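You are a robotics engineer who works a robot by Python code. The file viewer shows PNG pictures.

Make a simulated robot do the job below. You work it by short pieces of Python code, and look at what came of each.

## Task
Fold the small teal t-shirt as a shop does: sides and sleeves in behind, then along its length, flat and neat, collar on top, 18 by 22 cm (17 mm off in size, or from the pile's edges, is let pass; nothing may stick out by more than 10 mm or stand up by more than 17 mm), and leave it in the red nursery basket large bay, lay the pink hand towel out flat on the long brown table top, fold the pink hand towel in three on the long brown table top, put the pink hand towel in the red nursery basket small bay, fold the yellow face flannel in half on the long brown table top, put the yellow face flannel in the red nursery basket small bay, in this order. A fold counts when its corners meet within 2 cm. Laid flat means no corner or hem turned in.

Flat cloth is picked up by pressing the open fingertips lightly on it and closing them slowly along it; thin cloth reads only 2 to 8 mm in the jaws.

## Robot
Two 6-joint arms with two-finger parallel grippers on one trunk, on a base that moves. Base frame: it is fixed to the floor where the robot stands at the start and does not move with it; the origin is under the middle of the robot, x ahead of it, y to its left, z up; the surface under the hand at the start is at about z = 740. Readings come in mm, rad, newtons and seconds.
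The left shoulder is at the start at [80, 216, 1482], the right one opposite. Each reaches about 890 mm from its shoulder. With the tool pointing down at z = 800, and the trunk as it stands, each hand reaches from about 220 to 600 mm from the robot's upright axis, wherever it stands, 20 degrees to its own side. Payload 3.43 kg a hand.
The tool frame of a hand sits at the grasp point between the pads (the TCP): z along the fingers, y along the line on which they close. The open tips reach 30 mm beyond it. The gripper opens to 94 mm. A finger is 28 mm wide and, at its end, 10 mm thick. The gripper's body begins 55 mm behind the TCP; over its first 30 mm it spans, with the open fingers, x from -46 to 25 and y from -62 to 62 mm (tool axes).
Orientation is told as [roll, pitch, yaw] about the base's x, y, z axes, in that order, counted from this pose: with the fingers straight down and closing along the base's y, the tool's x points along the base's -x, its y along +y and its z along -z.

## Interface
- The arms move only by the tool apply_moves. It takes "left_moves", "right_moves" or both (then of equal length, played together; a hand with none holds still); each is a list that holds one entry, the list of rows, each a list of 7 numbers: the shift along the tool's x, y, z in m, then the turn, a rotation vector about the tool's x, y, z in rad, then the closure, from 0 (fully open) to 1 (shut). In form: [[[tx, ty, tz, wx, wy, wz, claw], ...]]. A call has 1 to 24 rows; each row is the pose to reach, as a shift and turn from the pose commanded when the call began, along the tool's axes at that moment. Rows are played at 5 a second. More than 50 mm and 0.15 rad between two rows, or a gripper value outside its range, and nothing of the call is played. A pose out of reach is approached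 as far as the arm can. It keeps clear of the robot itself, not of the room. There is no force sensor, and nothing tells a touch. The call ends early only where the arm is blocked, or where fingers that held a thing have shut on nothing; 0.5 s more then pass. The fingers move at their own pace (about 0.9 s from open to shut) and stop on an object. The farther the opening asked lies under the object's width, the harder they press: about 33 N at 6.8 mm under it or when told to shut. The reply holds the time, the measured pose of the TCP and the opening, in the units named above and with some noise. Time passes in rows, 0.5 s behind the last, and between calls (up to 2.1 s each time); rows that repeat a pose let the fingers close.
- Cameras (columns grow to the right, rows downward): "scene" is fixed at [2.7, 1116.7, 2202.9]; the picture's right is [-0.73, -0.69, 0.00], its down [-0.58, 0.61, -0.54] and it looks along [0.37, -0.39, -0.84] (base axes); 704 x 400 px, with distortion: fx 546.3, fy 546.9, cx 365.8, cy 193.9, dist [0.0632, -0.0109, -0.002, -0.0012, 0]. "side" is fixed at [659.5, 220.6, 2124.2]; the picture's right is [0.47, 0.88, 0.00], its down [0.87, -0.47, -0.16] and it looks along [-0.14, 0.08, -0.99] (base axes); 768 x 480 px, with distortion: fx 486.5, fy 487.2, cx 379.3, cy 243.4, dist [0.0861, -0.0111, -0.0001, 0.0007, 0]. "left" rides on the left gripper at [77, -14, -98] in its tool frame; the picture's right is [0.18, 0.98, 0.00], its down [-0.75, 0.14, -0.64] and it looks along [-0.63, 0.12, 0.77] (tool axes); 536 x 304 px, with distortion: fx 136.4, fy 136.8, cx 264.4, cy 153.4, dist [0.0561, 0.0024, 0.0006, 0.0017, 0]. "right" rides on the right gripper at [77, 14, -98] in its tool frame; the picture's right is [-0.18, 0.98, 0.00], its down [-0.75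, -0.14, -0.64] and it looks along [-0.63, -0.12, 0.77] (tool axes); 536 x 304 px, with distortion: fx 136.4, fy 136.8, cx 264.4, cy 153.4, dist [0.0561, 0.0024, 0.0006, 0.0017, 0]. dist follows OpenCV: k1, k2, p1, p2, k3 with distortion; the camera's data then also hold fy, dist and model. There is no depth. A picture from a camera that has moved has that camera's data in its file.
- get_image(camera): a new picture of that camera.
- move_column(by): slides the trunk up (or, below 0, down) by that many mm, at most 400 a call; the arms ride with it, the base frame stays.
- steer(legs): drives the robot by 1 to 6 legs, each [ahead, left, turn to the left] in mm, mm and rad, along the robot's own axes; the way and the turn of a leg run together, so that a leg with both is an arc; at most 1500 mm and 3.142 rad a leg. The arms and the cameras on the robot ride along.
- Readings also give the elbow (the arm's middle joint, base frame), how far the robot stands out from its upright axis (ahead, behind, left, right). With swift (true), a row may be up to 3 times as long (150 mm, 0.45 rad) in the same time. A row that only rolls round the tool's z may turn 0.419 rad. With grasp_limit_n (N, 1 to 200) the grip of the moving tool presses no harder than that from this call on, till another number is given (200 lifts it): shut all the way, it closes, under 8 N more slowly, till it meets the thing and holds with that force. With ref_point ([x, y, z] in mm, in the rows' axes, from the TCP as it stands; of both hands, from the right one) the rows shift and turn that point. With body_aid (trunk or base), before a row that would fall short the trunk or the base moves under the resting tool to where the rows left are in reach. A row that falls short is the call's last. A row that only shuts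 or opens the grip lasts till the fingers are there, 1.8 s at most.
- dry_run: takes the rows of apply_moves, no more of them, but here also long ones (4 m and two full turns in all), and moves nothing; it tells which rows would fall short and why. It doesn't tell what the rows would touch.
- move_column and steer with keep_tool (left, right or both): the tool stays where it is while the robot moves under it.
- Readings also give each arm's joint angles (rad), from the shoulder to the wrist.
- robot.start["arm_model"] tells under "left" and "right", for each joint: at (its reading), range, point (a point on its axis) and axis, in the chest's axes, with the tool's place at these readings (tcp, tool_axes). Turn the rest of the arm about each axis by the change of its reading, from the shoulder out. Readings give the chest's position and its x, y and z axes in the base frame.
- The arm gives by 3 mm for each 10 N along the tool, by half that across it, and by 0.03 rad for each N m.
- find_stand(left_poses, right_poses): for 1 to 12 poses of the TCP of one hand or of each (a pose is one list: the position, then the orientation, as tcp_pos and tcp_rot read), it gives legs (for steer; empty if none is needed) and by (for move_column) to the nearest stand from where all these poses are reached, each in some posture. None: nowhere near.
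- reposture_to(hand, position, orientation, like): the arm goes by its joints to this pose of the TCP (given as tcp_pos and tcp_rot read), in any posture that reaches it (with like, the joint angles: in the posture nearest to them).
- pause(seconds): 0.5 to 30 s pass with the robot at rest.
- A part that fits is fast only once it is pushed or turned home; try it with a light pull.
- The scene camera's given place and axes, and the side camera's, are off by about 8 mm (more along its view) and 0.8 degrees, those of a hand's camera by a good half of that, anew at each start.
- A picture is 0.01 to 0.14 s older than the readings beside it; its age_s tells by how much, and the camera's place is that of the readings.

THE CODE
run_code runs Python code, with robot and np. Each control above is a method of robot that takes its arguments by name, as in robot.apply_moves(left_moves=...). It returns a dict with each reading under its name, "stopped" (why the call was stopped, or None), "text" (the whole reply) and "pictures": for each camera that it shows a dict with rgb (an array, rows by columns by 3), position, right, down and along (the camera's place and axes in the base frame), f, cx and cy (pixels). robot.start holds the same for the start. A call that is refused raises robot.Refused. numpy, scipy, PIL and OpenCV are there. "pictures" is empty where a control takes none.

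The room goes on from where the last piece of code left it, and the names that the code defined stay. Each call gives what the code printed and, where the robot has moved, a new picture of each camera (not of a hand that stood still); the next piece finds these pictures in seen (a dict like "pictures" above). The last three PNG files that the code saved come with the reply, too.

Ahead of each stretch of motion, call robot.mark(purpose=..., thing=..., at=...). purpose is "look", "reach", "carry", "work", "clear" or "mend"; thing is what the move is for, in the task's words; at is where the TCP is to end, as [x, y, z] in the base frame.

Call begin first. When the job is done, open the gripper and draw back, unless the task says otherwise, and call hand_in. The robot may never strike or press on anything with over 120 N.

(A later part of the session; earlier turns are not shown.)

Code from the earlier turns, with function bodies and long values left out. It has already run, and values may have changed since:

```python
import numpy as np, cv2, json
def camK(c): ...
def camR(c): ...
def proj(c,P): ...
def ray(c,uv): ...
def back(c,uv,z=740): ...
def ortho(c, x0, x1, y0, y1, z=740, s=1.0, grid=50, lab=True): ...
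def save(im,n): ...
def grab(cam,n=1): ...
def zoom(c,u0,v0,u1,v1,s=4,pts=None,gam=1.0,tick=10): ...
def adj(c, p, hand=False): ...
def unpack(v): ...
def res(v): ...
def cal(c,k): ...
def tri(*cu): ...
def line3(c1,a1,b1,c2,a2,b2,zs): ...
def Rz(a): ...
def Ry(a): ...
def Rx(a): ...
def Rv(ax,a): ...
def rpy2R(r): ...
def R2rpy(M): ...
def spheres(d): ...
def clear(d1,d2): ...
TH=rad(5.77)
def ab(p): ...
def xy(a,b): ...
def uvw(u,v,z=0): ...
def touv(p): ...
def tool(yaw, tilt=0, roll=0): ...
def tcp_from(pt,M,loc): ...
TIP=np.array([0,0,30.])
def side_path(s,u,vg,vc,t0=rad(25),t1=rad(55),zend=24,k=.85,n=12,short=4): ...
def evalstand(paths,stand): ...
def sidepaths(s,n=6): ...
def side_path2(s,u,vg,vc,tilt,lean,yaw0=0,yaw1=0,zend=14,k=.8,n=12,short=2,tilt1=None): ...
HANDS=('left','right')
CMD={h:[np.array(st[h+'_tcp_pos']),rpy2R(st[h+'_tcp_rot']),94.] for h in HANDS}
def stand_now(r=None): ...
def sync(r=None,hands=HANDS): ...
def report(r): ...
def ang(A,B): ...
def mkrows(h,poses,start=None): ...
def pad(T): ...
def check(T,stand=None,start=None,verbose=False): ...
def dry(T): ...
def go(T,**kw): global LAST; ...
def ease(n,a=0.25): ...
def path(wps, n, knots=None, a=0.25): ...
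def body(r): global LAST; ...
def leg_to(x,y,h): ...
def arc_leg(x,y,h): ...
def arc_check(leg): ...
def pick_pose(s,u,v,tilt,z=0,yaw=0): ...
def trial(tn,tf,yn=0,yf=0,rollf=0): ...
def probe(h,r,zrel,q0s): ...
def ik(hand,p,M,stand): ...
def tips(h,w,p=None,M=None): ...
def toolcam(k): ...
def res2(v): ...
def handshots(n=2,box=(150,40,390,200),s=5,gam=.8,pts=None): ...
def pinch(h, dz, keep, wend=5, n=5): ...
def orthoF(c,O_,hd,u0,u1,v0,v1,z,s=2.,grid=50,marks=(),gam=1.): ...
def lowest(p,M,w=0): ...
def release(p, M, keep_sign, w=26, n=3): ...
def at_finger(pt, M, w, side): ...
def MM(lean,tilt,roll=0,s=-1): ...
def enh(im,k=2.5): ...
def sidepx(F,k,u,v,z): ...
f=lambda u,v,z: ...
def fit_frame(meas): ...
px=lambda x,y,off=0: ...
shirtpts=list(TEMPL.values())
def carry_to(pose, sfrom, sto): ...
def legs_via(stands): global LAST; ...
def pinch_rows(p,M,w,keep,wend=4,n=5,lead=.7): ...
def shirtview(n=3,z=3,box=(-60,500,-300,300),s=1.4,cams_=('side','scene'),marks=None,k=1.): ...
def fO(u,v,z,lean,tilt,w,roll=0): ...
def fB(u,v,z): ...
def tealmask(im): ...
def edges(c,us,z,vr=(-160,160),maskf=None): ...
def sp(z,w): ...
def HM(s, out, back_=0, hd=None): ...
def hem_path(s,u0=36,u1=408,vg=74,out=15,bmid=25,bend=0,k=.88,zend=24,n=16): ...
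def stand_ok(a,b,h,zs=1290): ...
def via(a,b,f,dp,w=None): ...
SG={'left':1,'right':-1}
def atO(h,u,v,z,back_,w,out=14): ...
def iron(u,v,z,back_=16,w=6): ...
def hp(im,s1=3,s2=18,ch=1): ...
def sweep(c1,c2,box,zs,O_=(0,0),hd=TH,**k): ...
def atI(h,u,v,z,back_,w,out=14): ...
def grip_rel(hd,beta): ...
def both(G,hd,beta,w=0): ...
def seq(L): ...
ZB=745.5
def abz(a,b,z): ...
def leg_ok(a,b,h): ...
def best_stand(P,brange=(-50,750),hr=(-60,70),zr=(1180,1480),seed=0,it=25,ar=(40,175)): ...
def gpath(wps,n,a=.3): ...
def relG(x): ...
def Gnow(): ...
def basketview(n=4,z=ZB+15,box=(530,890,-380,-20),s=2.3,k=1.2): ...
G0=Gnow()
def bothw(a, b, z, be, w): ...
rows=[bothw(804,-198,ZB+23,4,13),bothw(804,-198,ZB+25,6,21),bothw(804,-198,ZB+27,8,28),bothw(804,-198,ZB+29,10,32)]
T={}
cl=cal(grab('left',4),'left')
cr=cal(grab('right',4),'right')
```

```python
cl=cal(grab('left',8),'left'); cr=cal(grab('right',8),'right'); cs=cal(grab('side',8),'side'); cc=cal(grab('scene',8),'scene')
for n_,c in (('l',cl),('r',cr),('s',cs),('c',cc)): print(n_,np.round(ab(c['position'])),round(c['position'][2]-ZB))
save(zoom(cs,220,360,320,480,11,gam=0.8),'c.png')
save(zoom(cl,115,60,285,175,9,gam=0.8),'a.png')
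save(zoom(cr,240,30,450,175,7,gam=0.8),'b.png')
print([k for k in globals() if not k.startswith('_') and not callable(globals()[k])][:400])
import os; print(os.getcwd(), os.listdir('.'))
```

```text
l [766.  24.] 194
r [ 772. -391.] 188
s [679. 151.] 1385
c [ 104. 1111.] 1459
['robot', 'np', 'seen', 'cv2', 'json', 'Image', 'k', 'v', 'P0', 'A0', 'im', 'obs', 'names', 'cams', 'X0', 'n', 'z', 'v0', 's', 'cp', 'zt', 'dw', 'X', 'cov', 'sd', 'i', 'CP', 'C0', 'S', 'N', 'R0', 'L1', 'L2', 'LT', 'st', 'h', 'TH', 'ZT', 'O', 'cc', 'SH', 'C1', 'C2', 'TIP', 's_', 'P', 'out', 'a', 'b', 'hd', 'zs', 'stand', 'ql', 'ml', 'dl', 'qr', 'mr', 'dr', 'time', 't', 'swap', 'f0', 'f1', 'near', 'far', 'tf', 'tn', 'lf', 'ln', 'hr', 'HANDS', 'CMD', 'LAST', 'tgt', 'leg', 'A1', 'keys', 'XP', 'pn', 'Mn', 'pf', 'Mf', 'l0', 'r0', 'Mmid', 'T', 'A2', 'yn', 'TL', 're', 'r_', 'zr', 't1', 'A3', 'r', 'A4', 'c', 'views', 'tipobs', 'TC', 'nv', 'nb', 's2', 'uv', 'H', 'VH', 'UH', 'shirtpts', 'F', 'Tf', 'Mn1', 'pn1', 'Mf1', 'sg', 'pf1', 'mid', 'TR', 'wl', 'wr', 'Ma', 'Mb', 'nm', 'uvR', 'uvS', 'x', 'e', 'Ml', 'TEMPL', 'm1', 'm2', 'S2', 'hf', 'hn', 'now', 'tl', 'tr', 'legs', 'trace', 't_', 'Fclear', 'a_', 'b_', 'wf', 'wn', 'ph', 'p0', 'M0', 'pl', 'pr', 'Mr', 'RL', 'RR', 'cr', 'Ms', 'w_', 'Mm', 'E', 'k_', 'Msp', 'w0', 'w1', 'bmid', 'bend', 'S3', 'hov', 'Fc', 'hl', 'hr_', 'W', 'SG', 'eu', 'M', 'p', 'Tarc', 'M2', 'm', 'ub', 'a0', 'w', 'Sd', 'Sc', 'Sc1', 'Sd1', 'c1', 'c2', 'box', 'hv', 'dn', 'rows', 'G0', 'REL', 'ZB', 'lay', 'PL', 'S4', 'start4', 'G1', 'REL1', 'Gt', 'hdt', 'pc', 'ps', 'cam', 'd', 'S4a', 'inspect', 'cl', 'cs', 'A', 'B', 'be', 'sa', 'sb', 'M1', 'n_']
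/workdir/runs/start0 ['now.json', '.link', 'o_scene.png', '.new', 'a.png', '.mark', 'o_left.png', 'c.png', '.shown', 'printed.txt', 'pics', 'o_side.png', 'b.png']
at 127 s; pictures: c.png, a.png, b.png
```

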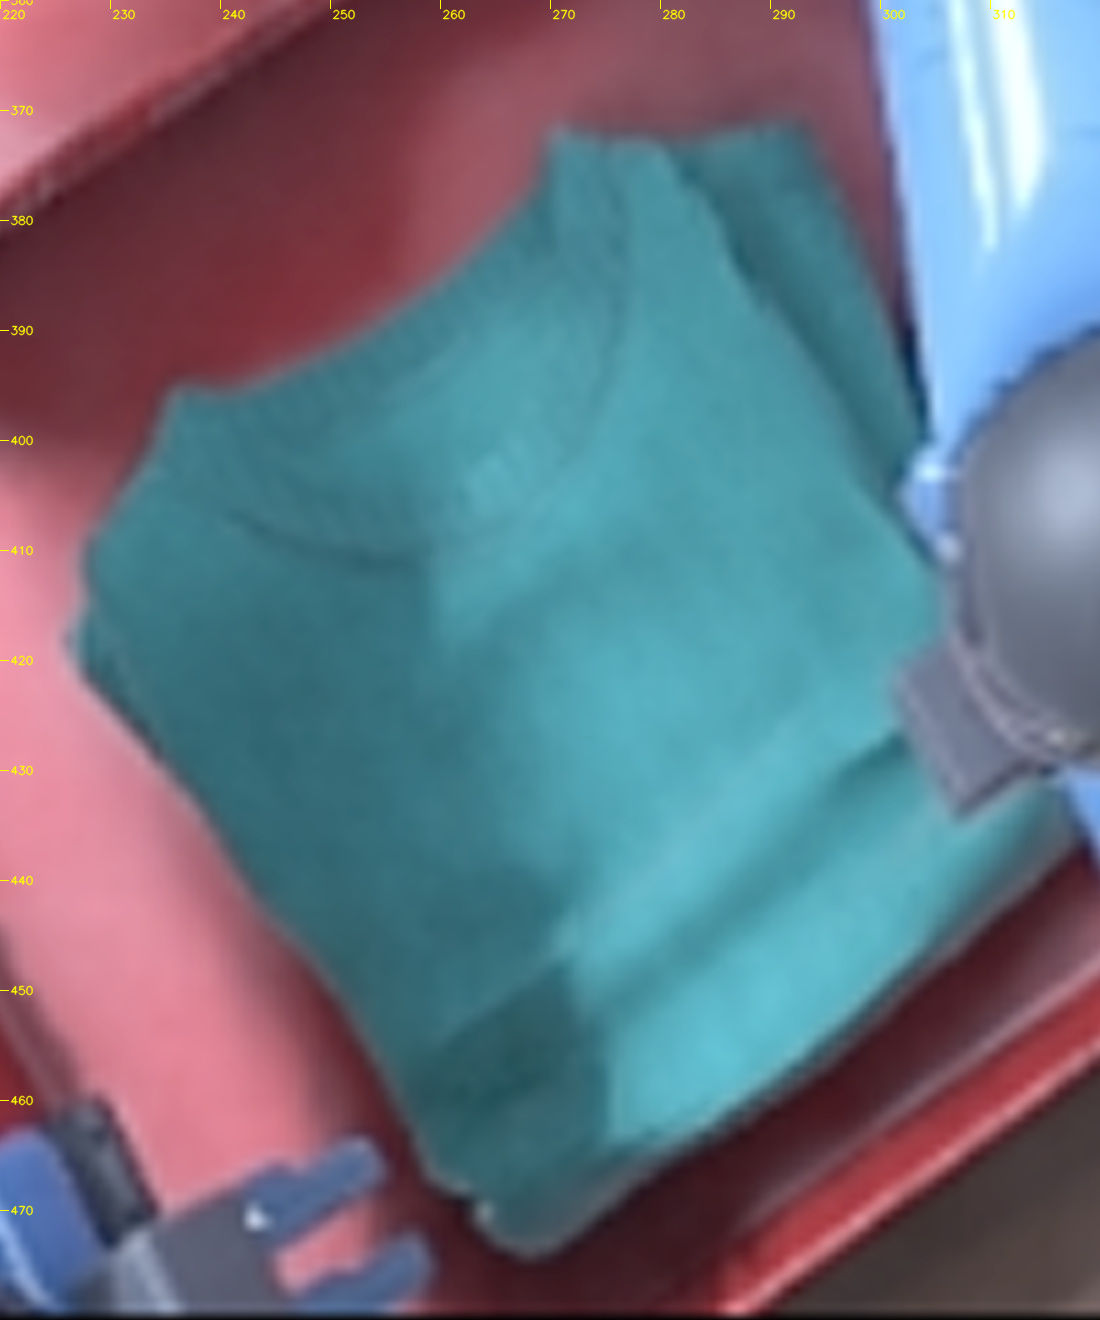

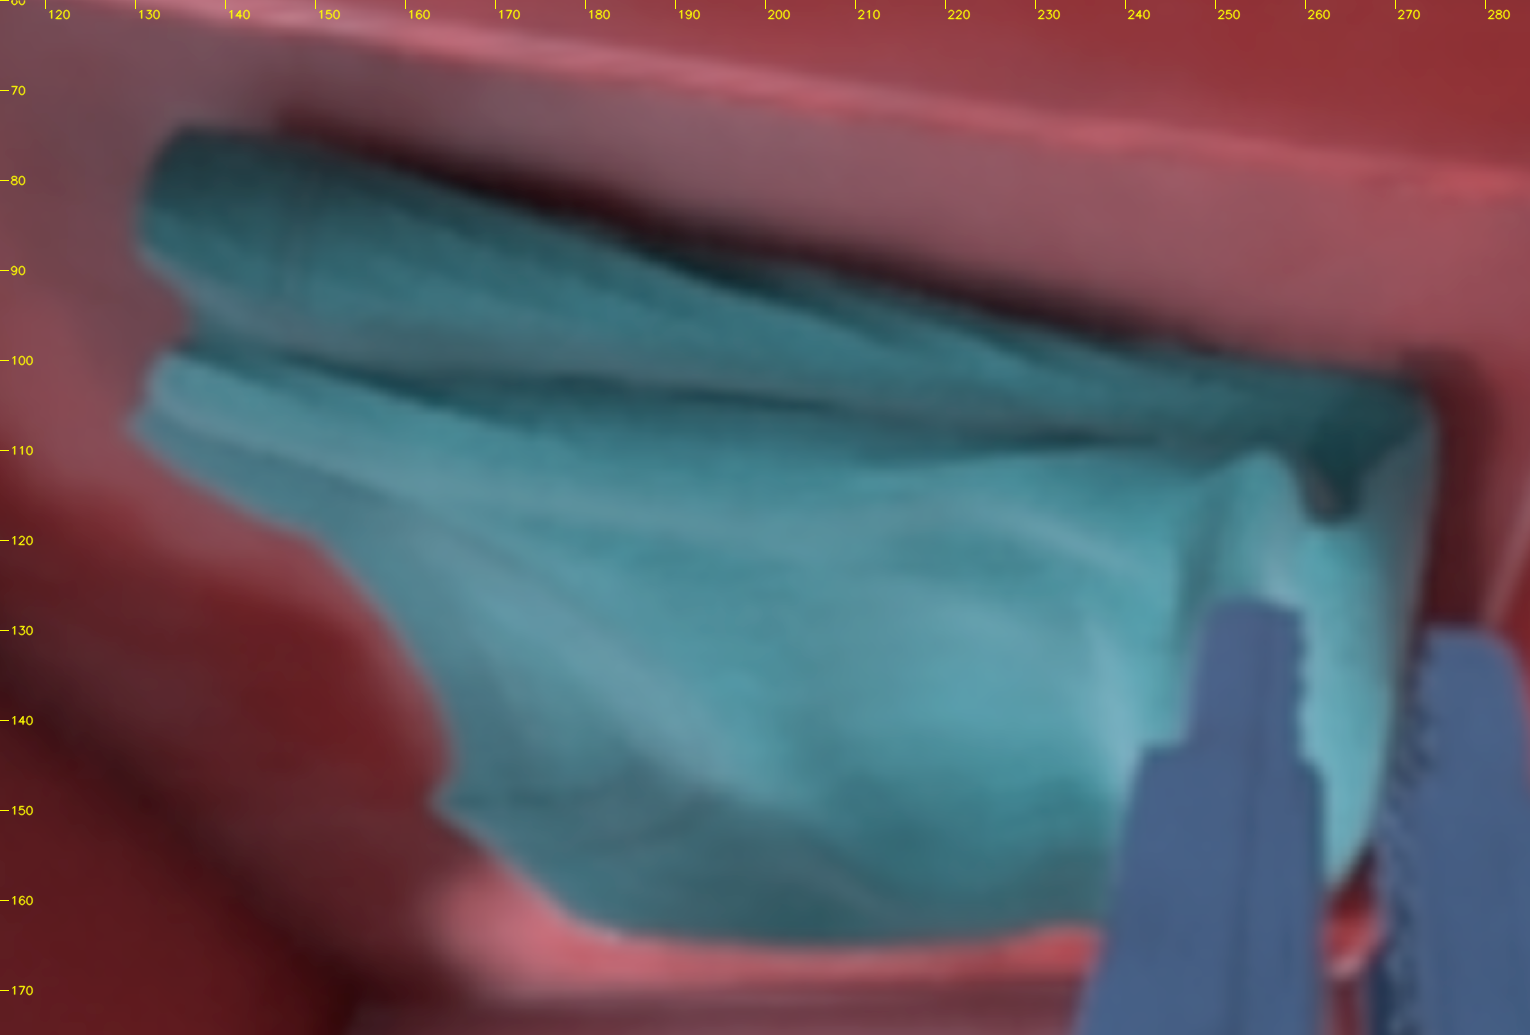

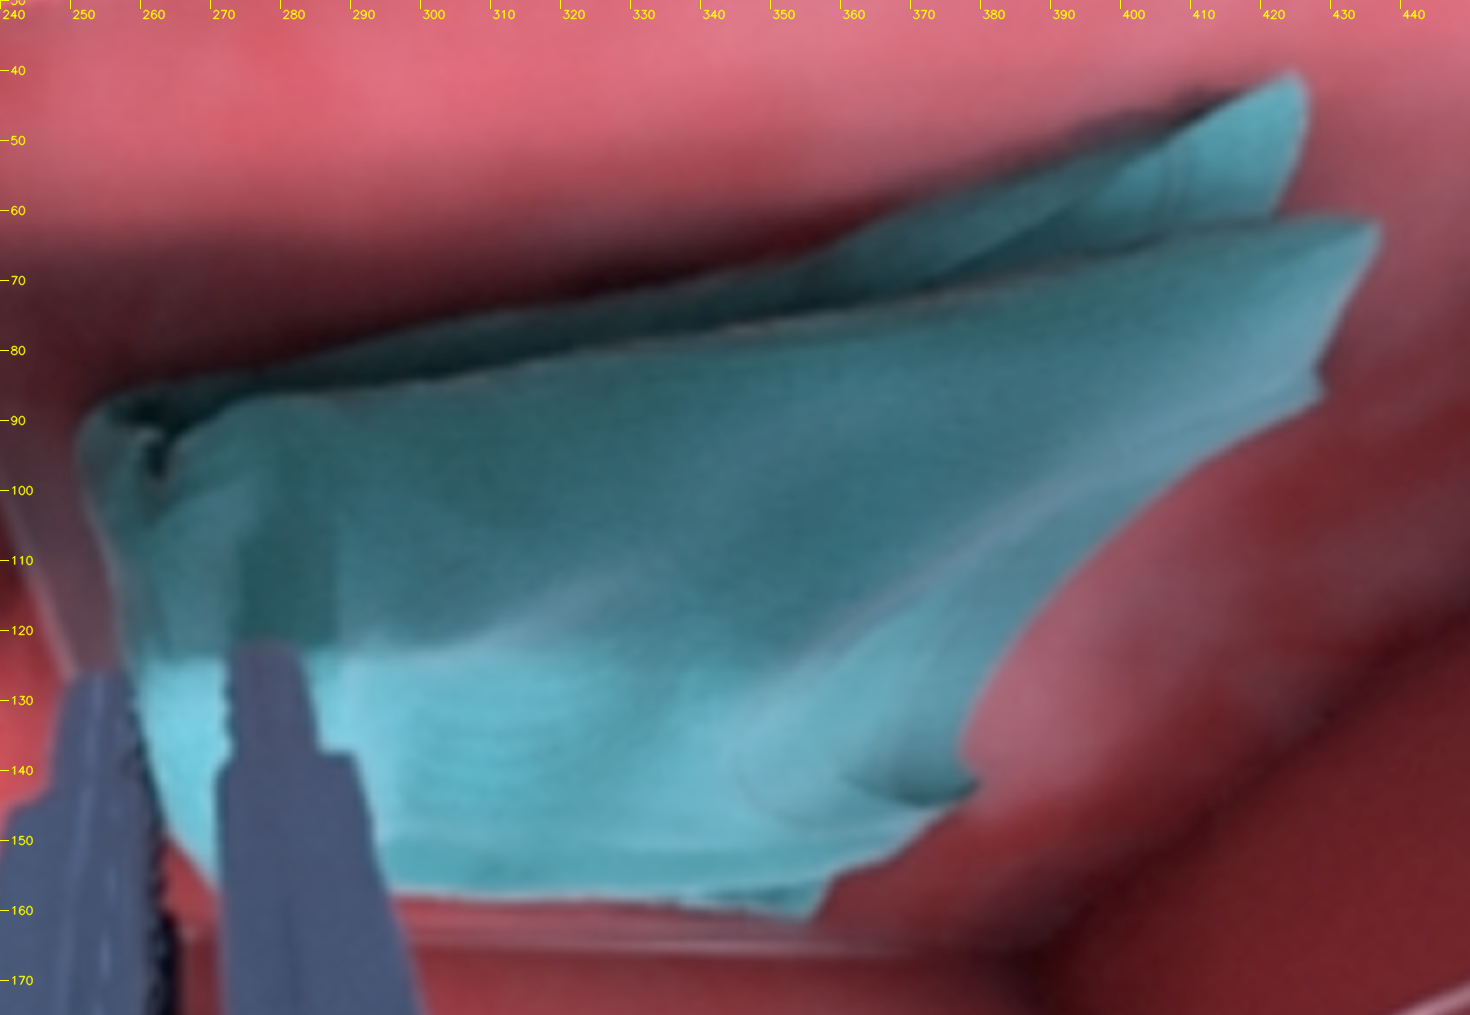

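```python
def tb(*o):
    X=tri(*o); X=X[0] if isinstance(X,tuple) else X
    res=[np.round(np.linalg.norm(proj(c,X)-np.array(uv)),1) for c,uv in o]
    return np.round(ab(X),1),round(X[2]-ZB,1),res
print('L collar tip',tb((cs,(270,371.5)),(cl,(129,107.5)),(cr,(380,142))))
print('R collar tip',tb((cs,(236,395.3)),(cl,(162.7,149.3)),(cr,(429,86))))
print('R shoulder',tb((cs,(227.5,410.5)),(cr,(437,62)),(cl,(180,162.5))))
print('L shoulder',tb((cs,(280,373)),(cl,(133,99.5)),(cr,(367,152.5))))
print('L hem roll top',tb((cs,(292.5,371.3)),(cr,(355,161.5))))
print('L hem roll',tb((cs,(293,371.5)),(cl,(131,81))))
print('L hem roll',tb((cs,(293,371.5)),(cl,(134,75))))
print('R hem',tb((cs,(226,418.5)),(cr,(426,42))))
print('R far',tb((cs,(265,473)),(cr,(253,90))))
print('R far notch',tb((cs,(263.5,469.5)),(cr,(262,97))))
def bk(c,uv,zs=(3,10,20,30,40)): return [(z,tuple(np.round(ab(back(c,uv,ZB+z))).astype(int).tolist())) for z in zs]
for uv in [(134,74.5),(130,85),(136,96),(180,83),(240,99),(273,103),(263,118),(256,110),(220,111),(165,104)]: print(uv,bk(cl,uv))
for uv in [(300,158),(330,158),(355,161),(272,157)]: print('r',uv,bk(cr,uv))
for uv in [(185,164),(205,165),(235,162.5),(263,158)]: print('l',uv,bk(cl,uv))
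print(shirtpts)
```

```text
L collar tip (array([ 618.2, -144.4]), np.float64(2.7), [np.float64(0.2), np.float64(0.5), np.float64(0.5)])
R collar tip (array([ 618.5, -251.6]), np.float64(1.1), [np.float64(0.4), np.float64(0.3), np.float64(0.7)])
R shoulder (array([ 640.5, -286.6]), np.float64(13.5), [np.float64(0.9), np.float64(2.3), np.float64(1.0)])
L shoulder (array([ 635.5, -123. ]), np.float64(11.9), [np.float64(0.6), np.float64(0.8), np.float64(1.3)])
L hem roll top (array([648.8, -92.6]), np.float64(16.0), [np.float64(1.3), np.float64(2.1)])
L hem roll (array([653.9, -89.9]), np.float64(21.9), [np.float64(0.3), np.float64(0.9)])
L hem roll (array([653. , -91.3]), np.float64(8.9), [np.float64(0.2), np.float64(0.5)])
R hem (array([ 653.8, -301.7]), np.float64(2.8), [np.float64(0.3), np.float64(1.4)])
R far (array([ 828. , -282.7]), np.float64(13.7), [np.float64(0.9), np.float64(1.6)])
R far notch (array([ 816.2, -278. ]), np.float64(23.8), [np.float64(0.3), np.float64(0.5)])
(134, 74.5) [(3, ([650, -94],)), (10, ([654, -90],)), (20, ([660, -84],)), (30, ([666, -77],)), (40, ([672, -71],))]
(130, 85) [(3, ([638, -109],)), (10, ([643, -104],)), (20, ([649, -97],)), (30, ([656, -90],)), (40, ([663, -83],))]
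(136, 96) [(3, ([636, -124],)), (10, ([641, -119],)), (20, ([648, -111],)), (30, ([655, -103],)), (40, ([661, -96],))]
(180, 83) [(3, ([696, -97],)), (10, ([699, -93],)), (20, ([703, -86],)), (30, ([706, -80],)), (40, ([710, -74],))]
(240, 99) [(3, ([775, -112],)), (10, ([774, -107],)), (20, ([774, -100],)), (30, ([773, -93],)), (40, ([773, -86],))]
(273, 103) [(3, ([829, -114],)), (10, ([826, -109],)), (20, ([823, -102],)), (30, ([820, -95],)), (40, ([817, -88],))]
(263, 118) [(3, ([817, -147],)), (10, ([816, -141],)), (20, ([813, -132],)), (30, ([810, -123],)), (40, ([808, -114],))]
(256, 110) [(3, ([802, -131],)), (10, ([801, -125],)), (20, ([799, -117],)), (30, ([797, -109],)), (40, ([795, -101],))]
(220, 111) [(3, ([742, -138],)), (10, ([743, -132],)), (20, ([745, -124],)), (30, ([746, -115],)), (40, ([747, -107],))]
(165, 104) [(3, ([666, -133],)), (10, ([670, -127],)), (20, ([675, -119],)), (30, ([680, -111],)), (40, ([685, -103],))]
r (300, 158) [(3, ([760, -83],)), (10, ([760, -94],)), (20, ([761, -111],)), (30, ([761, -128],)), (40, ([762, -144],))]
r (330, 158) [(3, ([691, -85],)), (10, ([694, -97],)), (20, ([699, -113],)), (30, ([703, -130],)), (40, ([707, -146],))]
r (355, 161) [(3, ([636, -73],)), (10, ([641, -85],)), (20, ([649, -102],)), (30, ([656, -119],)), (40, ([663, -137],))]
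r (272, 157) [(3, ([831, -86],)), (10, ([829, -97],)), (20, ([826, -114],)), (30, ([822, -130],)), (40, ([819, -147],))]
l (185, 164) [(3, ([644, -314],)), (10, ([648, -302],)), (20, ([654, -284],)), (30, ([661, -267],)), (40, ([667, -249],))]
l (205, 165) [(3, ([689, -322],)), (10, ([692, -309],)), (20, ([696, -291],)), (30, ([700, -273],)), (40, ([704, -255],))]
l (235, 162.5) [(3, ([767, -311],)), (10, ([767, -299],)), (20, ([767, -281],)), (30, ([767, -264],)), (40, ([767, -246],))]
l (263, 158) [(3, ([842, -289],)), (10, ([839, -277],)), (20, ([835, -261],)), (30, ([831, -245],)), (40, ([827, -228],))]
[array([449.837,  53.202]), array([450.717, -53.202]), array([ -0.094, 165.655]), array([   0.094, -165.655]), array([263.198, 166.983]), array([ 262.143, -167.236]), array([409.068, 140.867]), array([ 407.612, -139.683]), array([246.678, 204.787]), array([338.376, 261.668]), array([ 246.411, -204.207]), array([ 338.068, -261.535])]
at 127 s; pictures: none, as the robot has not moved
```

```python
print(lowest(CMD['left'][0],CMD['left'][1],12), SG, TIP)
def tipP(h,a,b,zl,out=8,back_=8,w=0,z0=None,M=None):
    z0=ZB if z0 is None else z0
    M=HM(SG[h],out,back_,TH) if M is None else M
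    p=tcp_from(abz(a,b,z0+zl),M,np.array([0,0,30.]))
    lo=lowest(p,M,w); lo=lo if np.isscalar(lo) else lo[2]
    p=p+np.array([0,0,z0+zl-lo])
    return (p,M,w)
BB={'left':-146,'right':-254}
T={}
for h in HANDS:
    T[h]=path([tuple(CMD[h]),tipP(h,792,BB[h],58),tipP(h,798,BB[h],30),tipP(h,806,BB[h],20),tipP(h,817,BB[h],18)],9)
    print([ (np.round(ab(x[0])).tolist(),round(x[0][2]-ZB),round(x[2])) for x in T[h]])
check(T); dry(T)
```

```text
(np.float64(174.0), np.float64(104.5)) {'left': 1, 'right': -1} [ 0.  0. 30.]
Traceback (most recent call last):
  File "code85", line 12, in <module>
    T[h]=path([tuple(CMD[h]),tipP(h,792,BB[h],58),tipP(h,798,BB[h],30),tipP(h,806,BB[h],20),tipP(h,817,BB[h],18)],9)
                             ~~~~^^^^^^^^^^^^^^^^
  File "code85", line 6, in tipP
    lo=lowest(p,M,w); lo=lo if np.isscalar(lo) else lo[2]
                                                    ~~^^^
IndexError: tuple index out of range
at 127 s; pictures: none, as the robot has not moved
```

```python
def tipcorners(p,M,w):
    return np.array([p+M@np.array([x,s*(w/2+t),30.]) for x in (-14,14) for s in (-1,1) for t in (0,10)])
def tipP(h,a,b,zl,out=8,back_=8,w=0,z0=None,M=None):
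    z0=ZB if z0 is None else z0
    M=HM(SG[h],out,back_,TH) if M is None else M
    p=abz(a,b,z0+zl)-M@np.array([0,0,30.])
    p=p+np.array([0,0,z0+zl-tipcorners(p,M,w)[:,2].min()])
    return (p,M,w)
BB={'left':-146,'right':-254}
T={}
for h in HANDS:
    T[h]=path([tuple(CMD[h]),tipP(h,792,BB[h],58),tipP(h,798,BB[h],30),tipP(h,806,BB[h],20),tipP(h,817,BB[h],18)],9)
    print([ (np.round(ab(x[0])).tolist(),round(tipcorners(*x)[:,2].min()-ZB),round(x[2])) for x in T[h]])
check(T); dry(T)
```

```text
[([789.0, -86.0], 98, 11), ([787.0, -106.0], 92, 8), ([786.0, -123.0], 84, 6), ([786.0, -136.0], 73, 3), ([787.0, -141.0], 62, 1), ([790.0, -142.0], 47, 0), ([794.0, -142.0], 30, 0), ([804.0, -142.0], 19, 0), ([813.0, -142.0], 18, 0)]
[([793.0, -284.0], 87, 10), ([790.0, -273.0], 80, 8), ([788.0, -263.0], 71, 4), ([788.0, -259.0], 61, 1), ([789.0, -258.0], 50, 0), ([792.0, -258.0], 36, 0), ([797.0, -258.0], 24, 0), ([806.0, -258.0], 19, 0), ([813.0, -258.0], 18, 0)]
rows 9 margin {'left': 0.01, 'right': 0.13} clear 3 step 20.8 0.039
every row is in reach
at 127 s; pictures: scene, side
```

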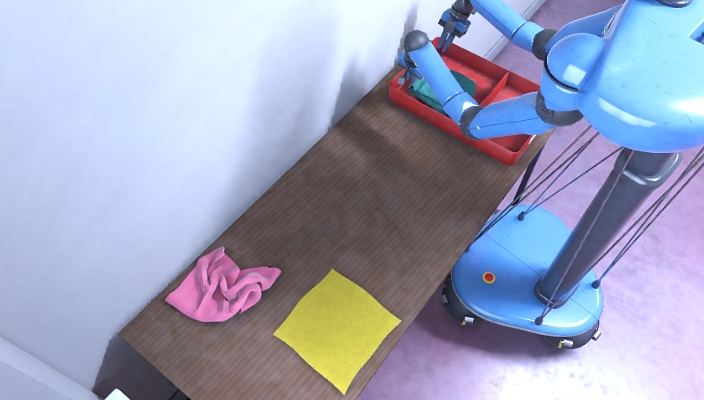

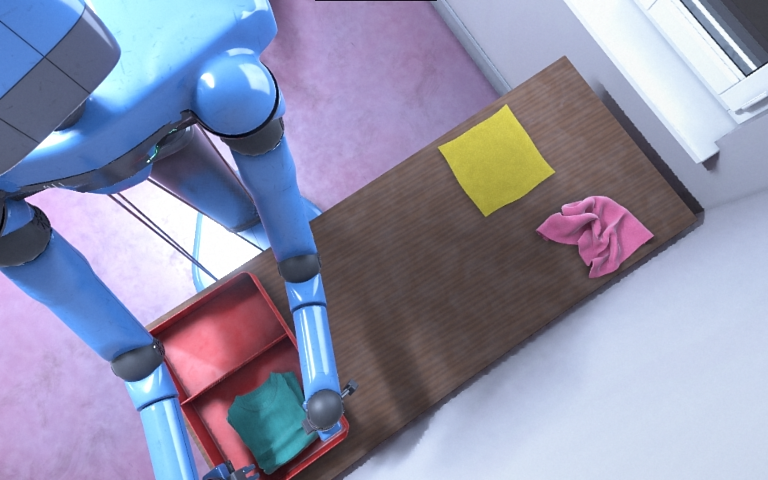

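```python
kw=dict(out=14,back_=12)
T={}
for h in HANDS:
    T[h]=path([tuple(CMD[h]),tipP(h,792,BB[h],58,**kw),tipP(h,798,BB[h],30,**kw),tipP(h,806,BB[h],20,**kw),tipP(h,817,BB[h],17,**kw)],9)
check(T); dry(T)
robot.mark(purpose='work',thing='small teal t-shirt',at=[float(x) for x in T['left'][-1][0]])
r=go(T)
def hs2(bl=(0,0,320,220),br=(216,0,536,220),s=4,n=4):
    cl=cal(grab('left',n),'left'); cr=cal(grab('right',n),'right')
    save(zoom(cl,*bl,s,gam=0.8),'a.png'); save(zoom(cr,*br,s,gam=0.8),'b.png')
    return cl,cr
cl,cr=hs2()
basketview(3,ZB+10)
```

```text
rows 9 margin {'left': 0.13, 'right': 0.19} clear 35 step 20.2 0.014
every row is in reach
t 129.3 stopped None stand [ 157.9    -16.8     -0.017 1309.6  ]
  left [822.2 -57.2 795.8] err [ 1.4 -0.7 -0.6] [-0.005  0.004  0.002] w 0.0 q [-0.354, 0.7, 0.0, 0.78, 0.14, -1.189, -1.154]
  right [ 834.4 -178.2  795.1] err [ 1.3  0.2 -1.3] [0.001 0.008 0.003] w 0.0 q [-0.019, 0.66, 0.0, 0.853, 0.272, -1.344, -1.735]
at 130 s; pictures: scene, right, left, side, a.png, b.png, c.png
```

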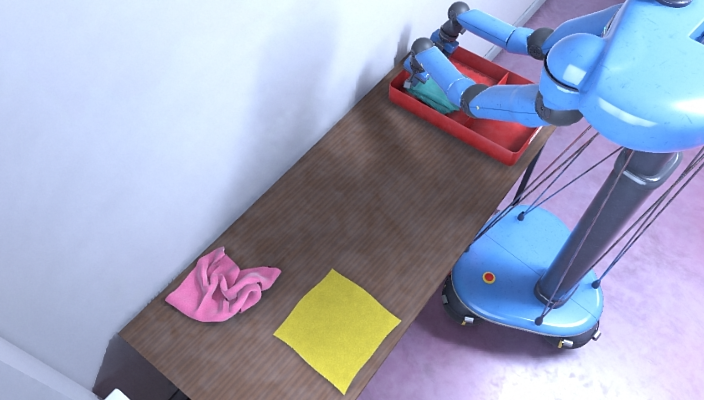

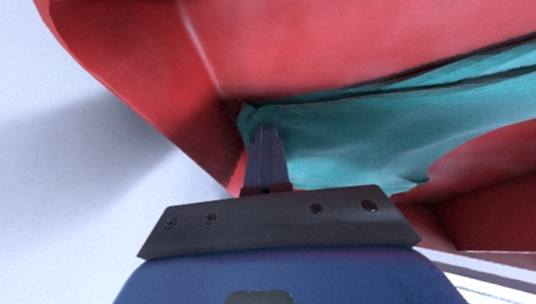

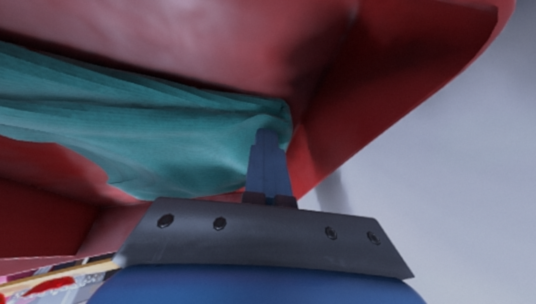

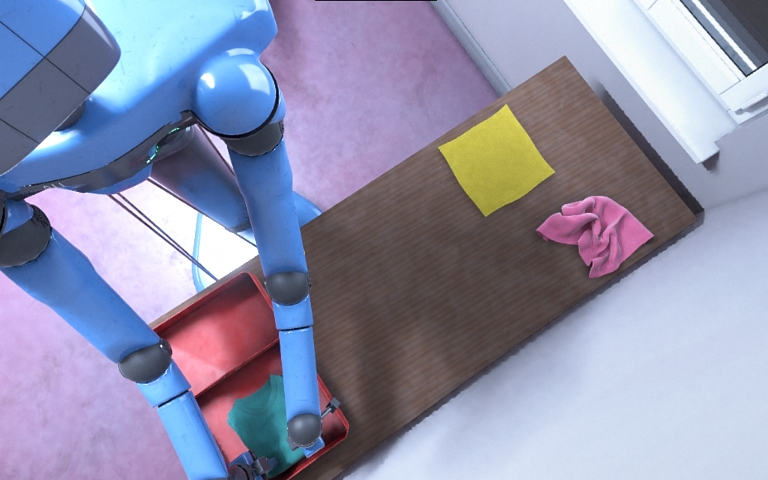

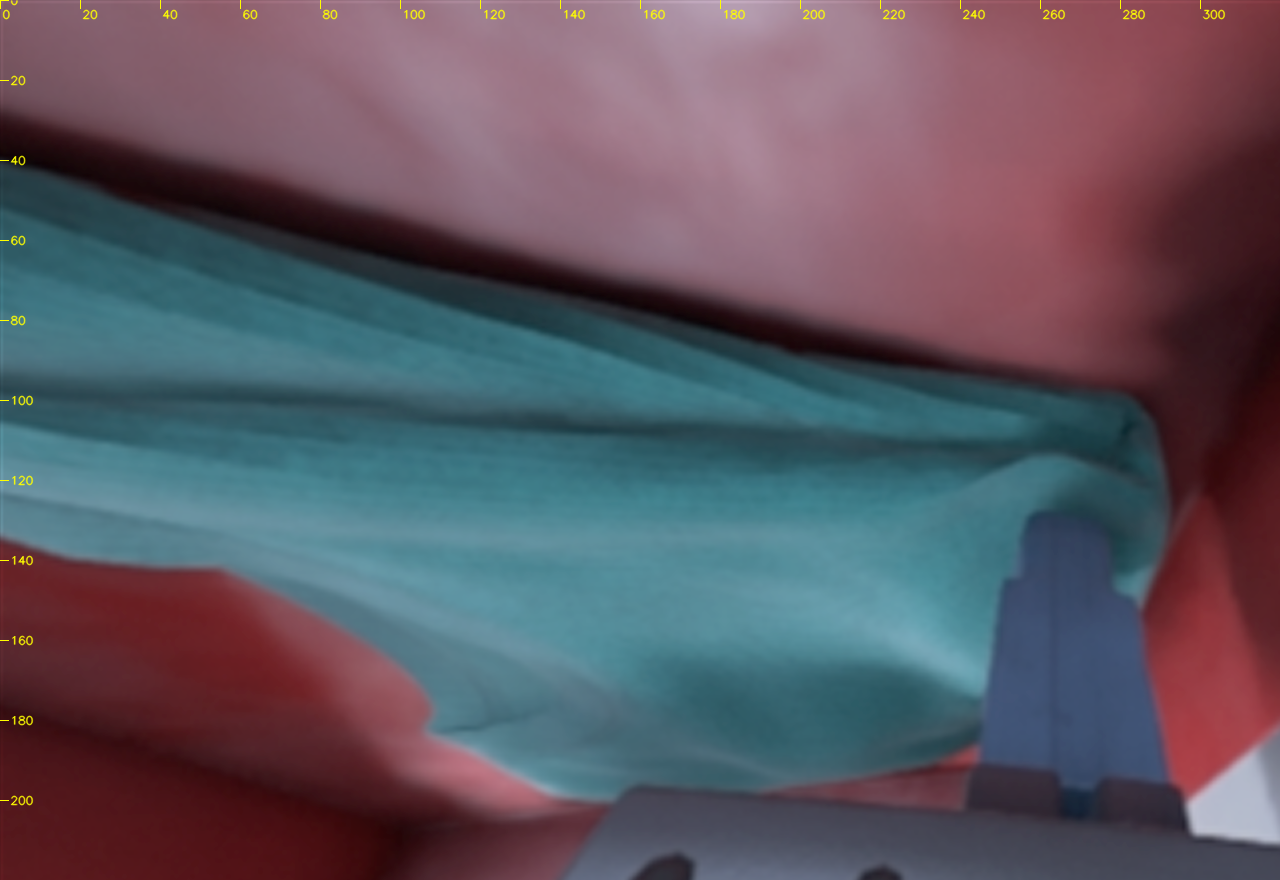

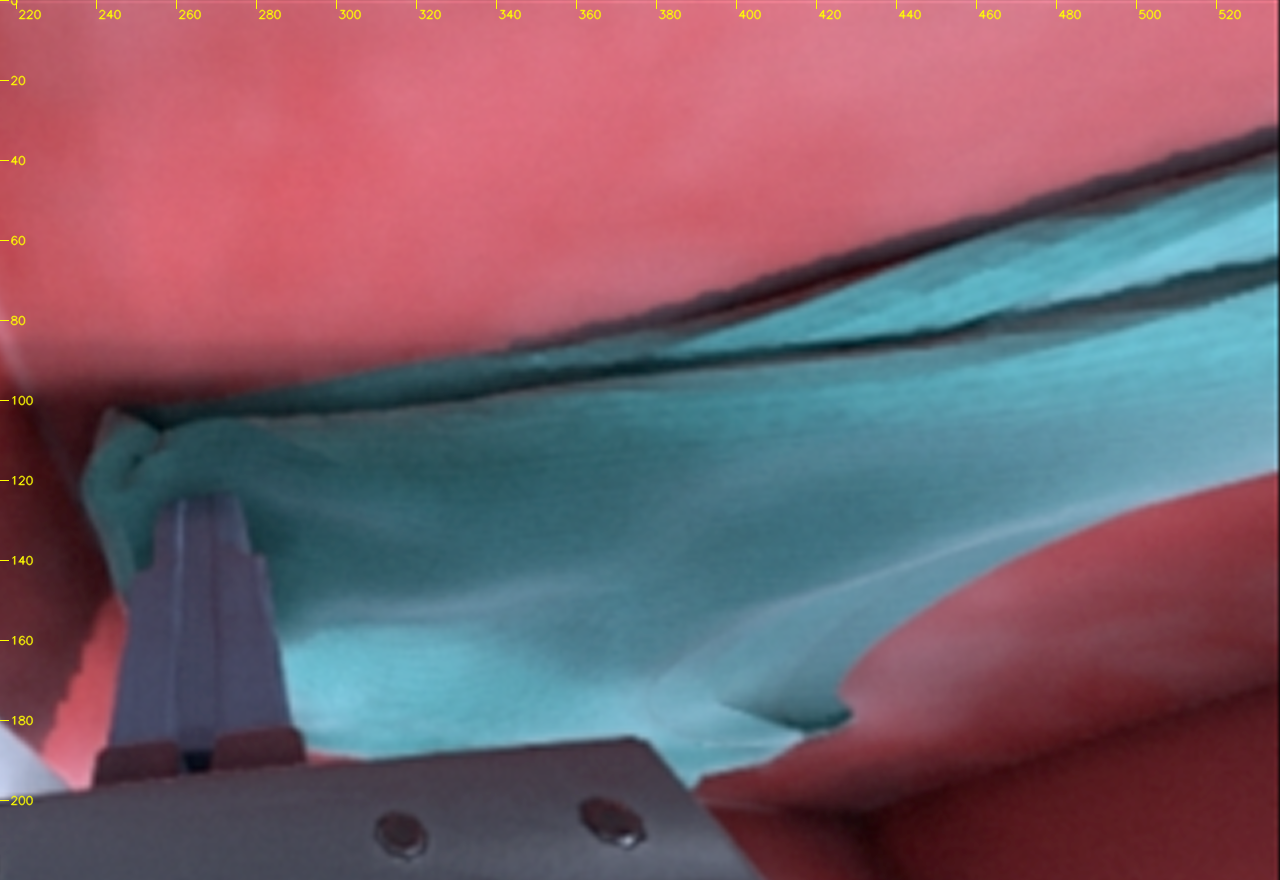

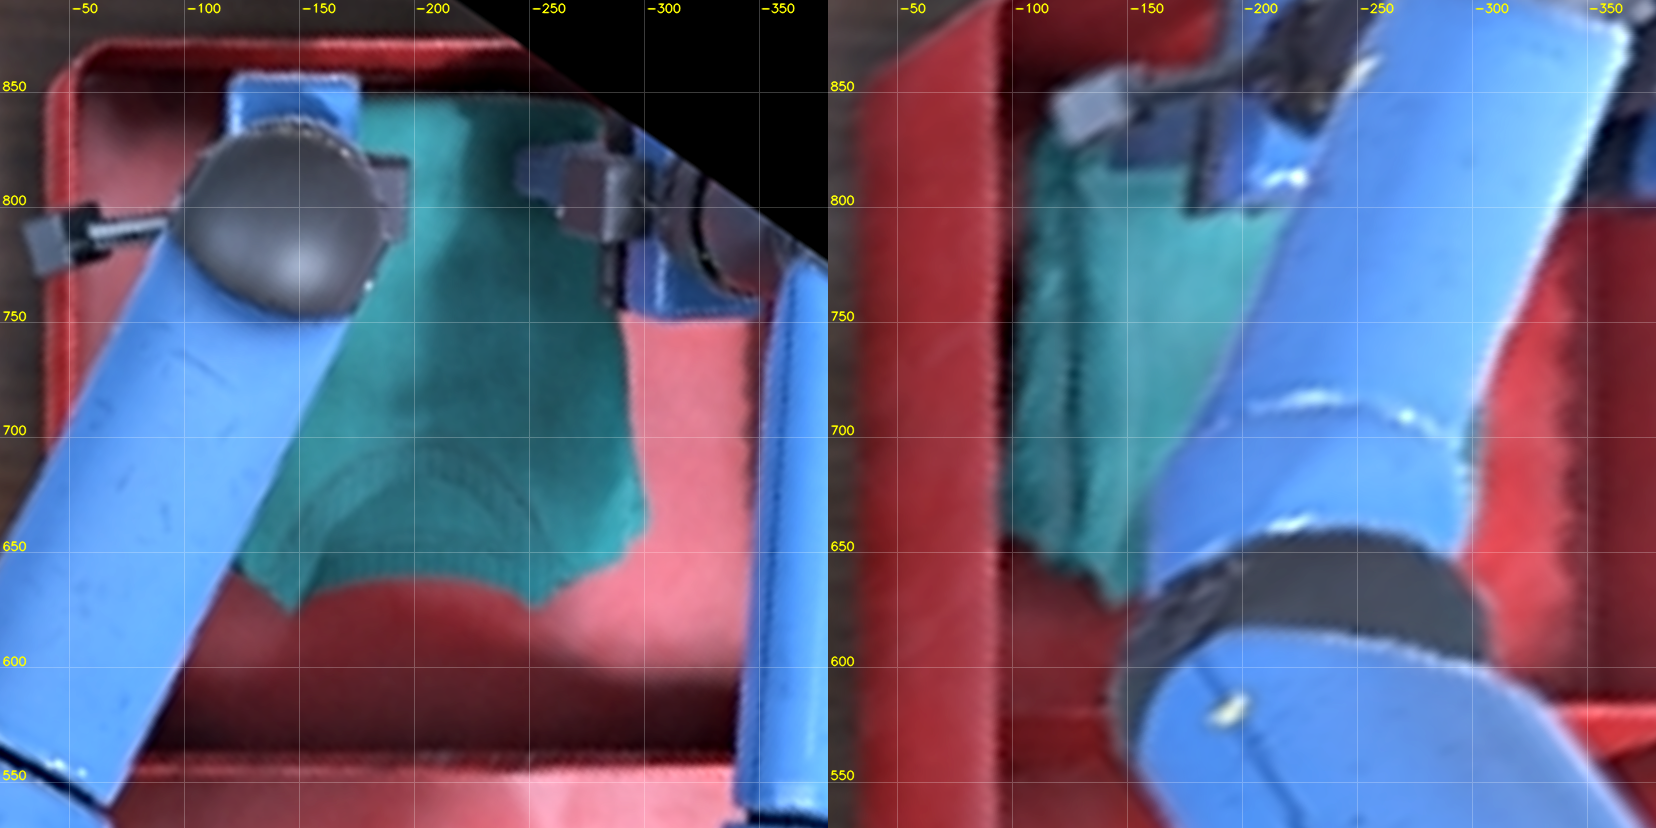

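```python
kl=dict(out=2,back_=6,w=12); kr=dict(out=20,back_=5,w=0)
TLs=path([tuple(CMD['left']),tipP('left',805,-140,50,out=12,back_=11),tipP('left',720,-105,60,out=6,back_=8,w=12),tipP('left',678,-91,40,**kl),tipP('left',677,-92,27,**kl)],9)
TRs=path([tuple(CMD['right']),tipP('right',812,-252,42,out=14,back_=11),tipP('right',808,-225,48,out=17,back_=8),tipP('right',803,-182,36,**kr),tipP('right',802,-177,16,**kr)],9)
T={'left':TLs,'right':TRs}
for h in HANDS: print([ (np.round(ab(x[0]+x[1]@TIP)).tolist(),round(tipcorners(*x)[:,2].min()-ZB),round(x[2])) for x in T[h]])
check(T,verbose=True); dry(T)
```

```text
[([814.0, -144.0], 31, 0), ([806.0, -140.0], 49, 0), ([790.0, -133.0], 54, 3), ([766.0, -123.0], 57, 6), ([740.0, -113.0], 59, 9), ([716.0, -104.0], 60, 12), ([691.0, -95.0], 52, 12), ([678.0, -91.0], 39, 12), ([677.0, -92.0], 27, 12)]
[([816.0, -254.0], 26, 0), ([813.0, -253.0], 39, 0), ([810.0, -245.0], 45, 0), ([808.0, -226.0], 48, 0), ([806.0, -210.0], 47, 0), ([805.0, -193.0], 42, 0), ([803.0, -182.0], 36, 0), ([802.0, -178.0], 24, 0), ([802.0, -177.0], 16, 0)]
0 [-0.36  0.67  0.87  0.12 -1.26 -1.14] 0.19 [-0.02  0.64  0.92  0.27 -1.39 -1.72] 0.23 34
1 [-0.37  0.65  0.99  0.1  -1.37 -1.12] 0.28 [-0.02  0.63  0.98  0.26 -1.44 -1.7 ] 0.27 35
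2 [-0.37  0.6   1.09  0.08 -1.44 -1.1 ] 0.37 [-0.03  0.64  0.99  0.28 -1.48 -1.69] 0.28 35
3 [-0.39  0.53  1.22  0.06 -1.53 -1.08] 0.48 [-0.05  0.65  0.96  0.3  -1.5  -1.66] 0.26 36
4 [-0.4   0.46  1.34  0.04 -1.61 -1.06] 0.4 [-0.07  0.66  0.94  0.32 -1.5  -1.64] 0.24 44
5 [-0.42  0.41  1.43  0.02 -1.67 -1.04] 0.34 [-0.09  0.67  0.91  0.33 -1.49 -1.62] 0.21 44
6 [-0.44  0.35  1.5  -0.01 -1.71 -1.02] 0.3 [-0.11  0.69  0.86  0.35 -1.47 -1.62] 0.18 47
7 [-0.46  0.33  1.49 -0.03 -1.71 -1.  ] 0.3 [-0.11  0.69  0.81  0.35 -1.43 -1.63] 0.15 48
8 [-0.46  0.32  1.46 -0.03 -1.68 -1.  ] 0.33 [-0.12  0.7   0.77  0.35 -1.4  -1.64] 0.12 46
rows 9 margin {'left': 0.19, 'right': 0.12} clear 34 step 27.9 0.042
every row is in reach
at 130 s; pictures: scene, side
```

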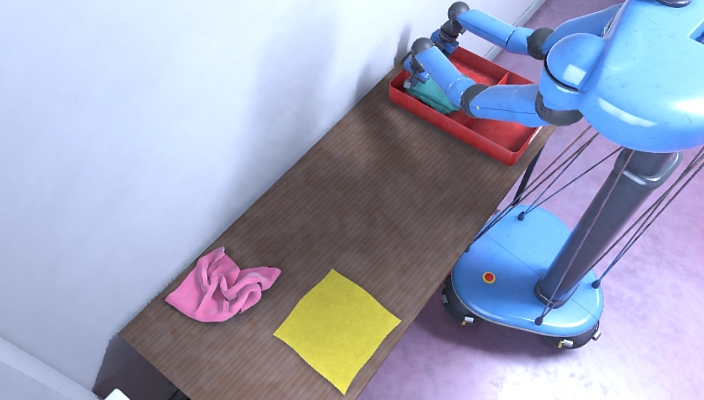

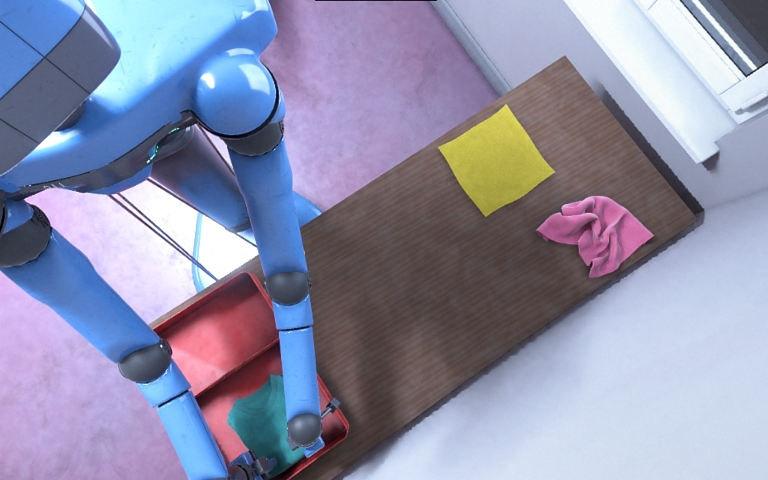

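```python
robot.mark(purpose='mend',thing='small teal t-shirt',at=[float(x) for x in T['left'][-1][0]])
r=go(T)
cl,cr=hs2(bl=(150,40,450,220),br=(216,40,536,220),s=4)
basketview(3,ZB+10)
```

```text
t 132.3 stopped None stand [ 157.4    -16.8     -0.017 1309.6  ]
  left [680.5 -22.9 803.3] err [ 0.9 -0.2 -1.2] [ 0.001  0.004 -0.001] w 12.9 q [-0.459, 0.328, 0.0, 1.449, -0.026, -1.672, -1.002]
  right [ 815.3 -106.2  794.1] err [ 1.  -0.3 -1.1] [ 0.005 -0.    -0.004] w 0.0 q [-0.113, 0.703, 0.0, 0.759, 0.36, -1.386, -1.641]
at 132 s; pictures: scene, right, left, side, a.png, b.png, c.png
```

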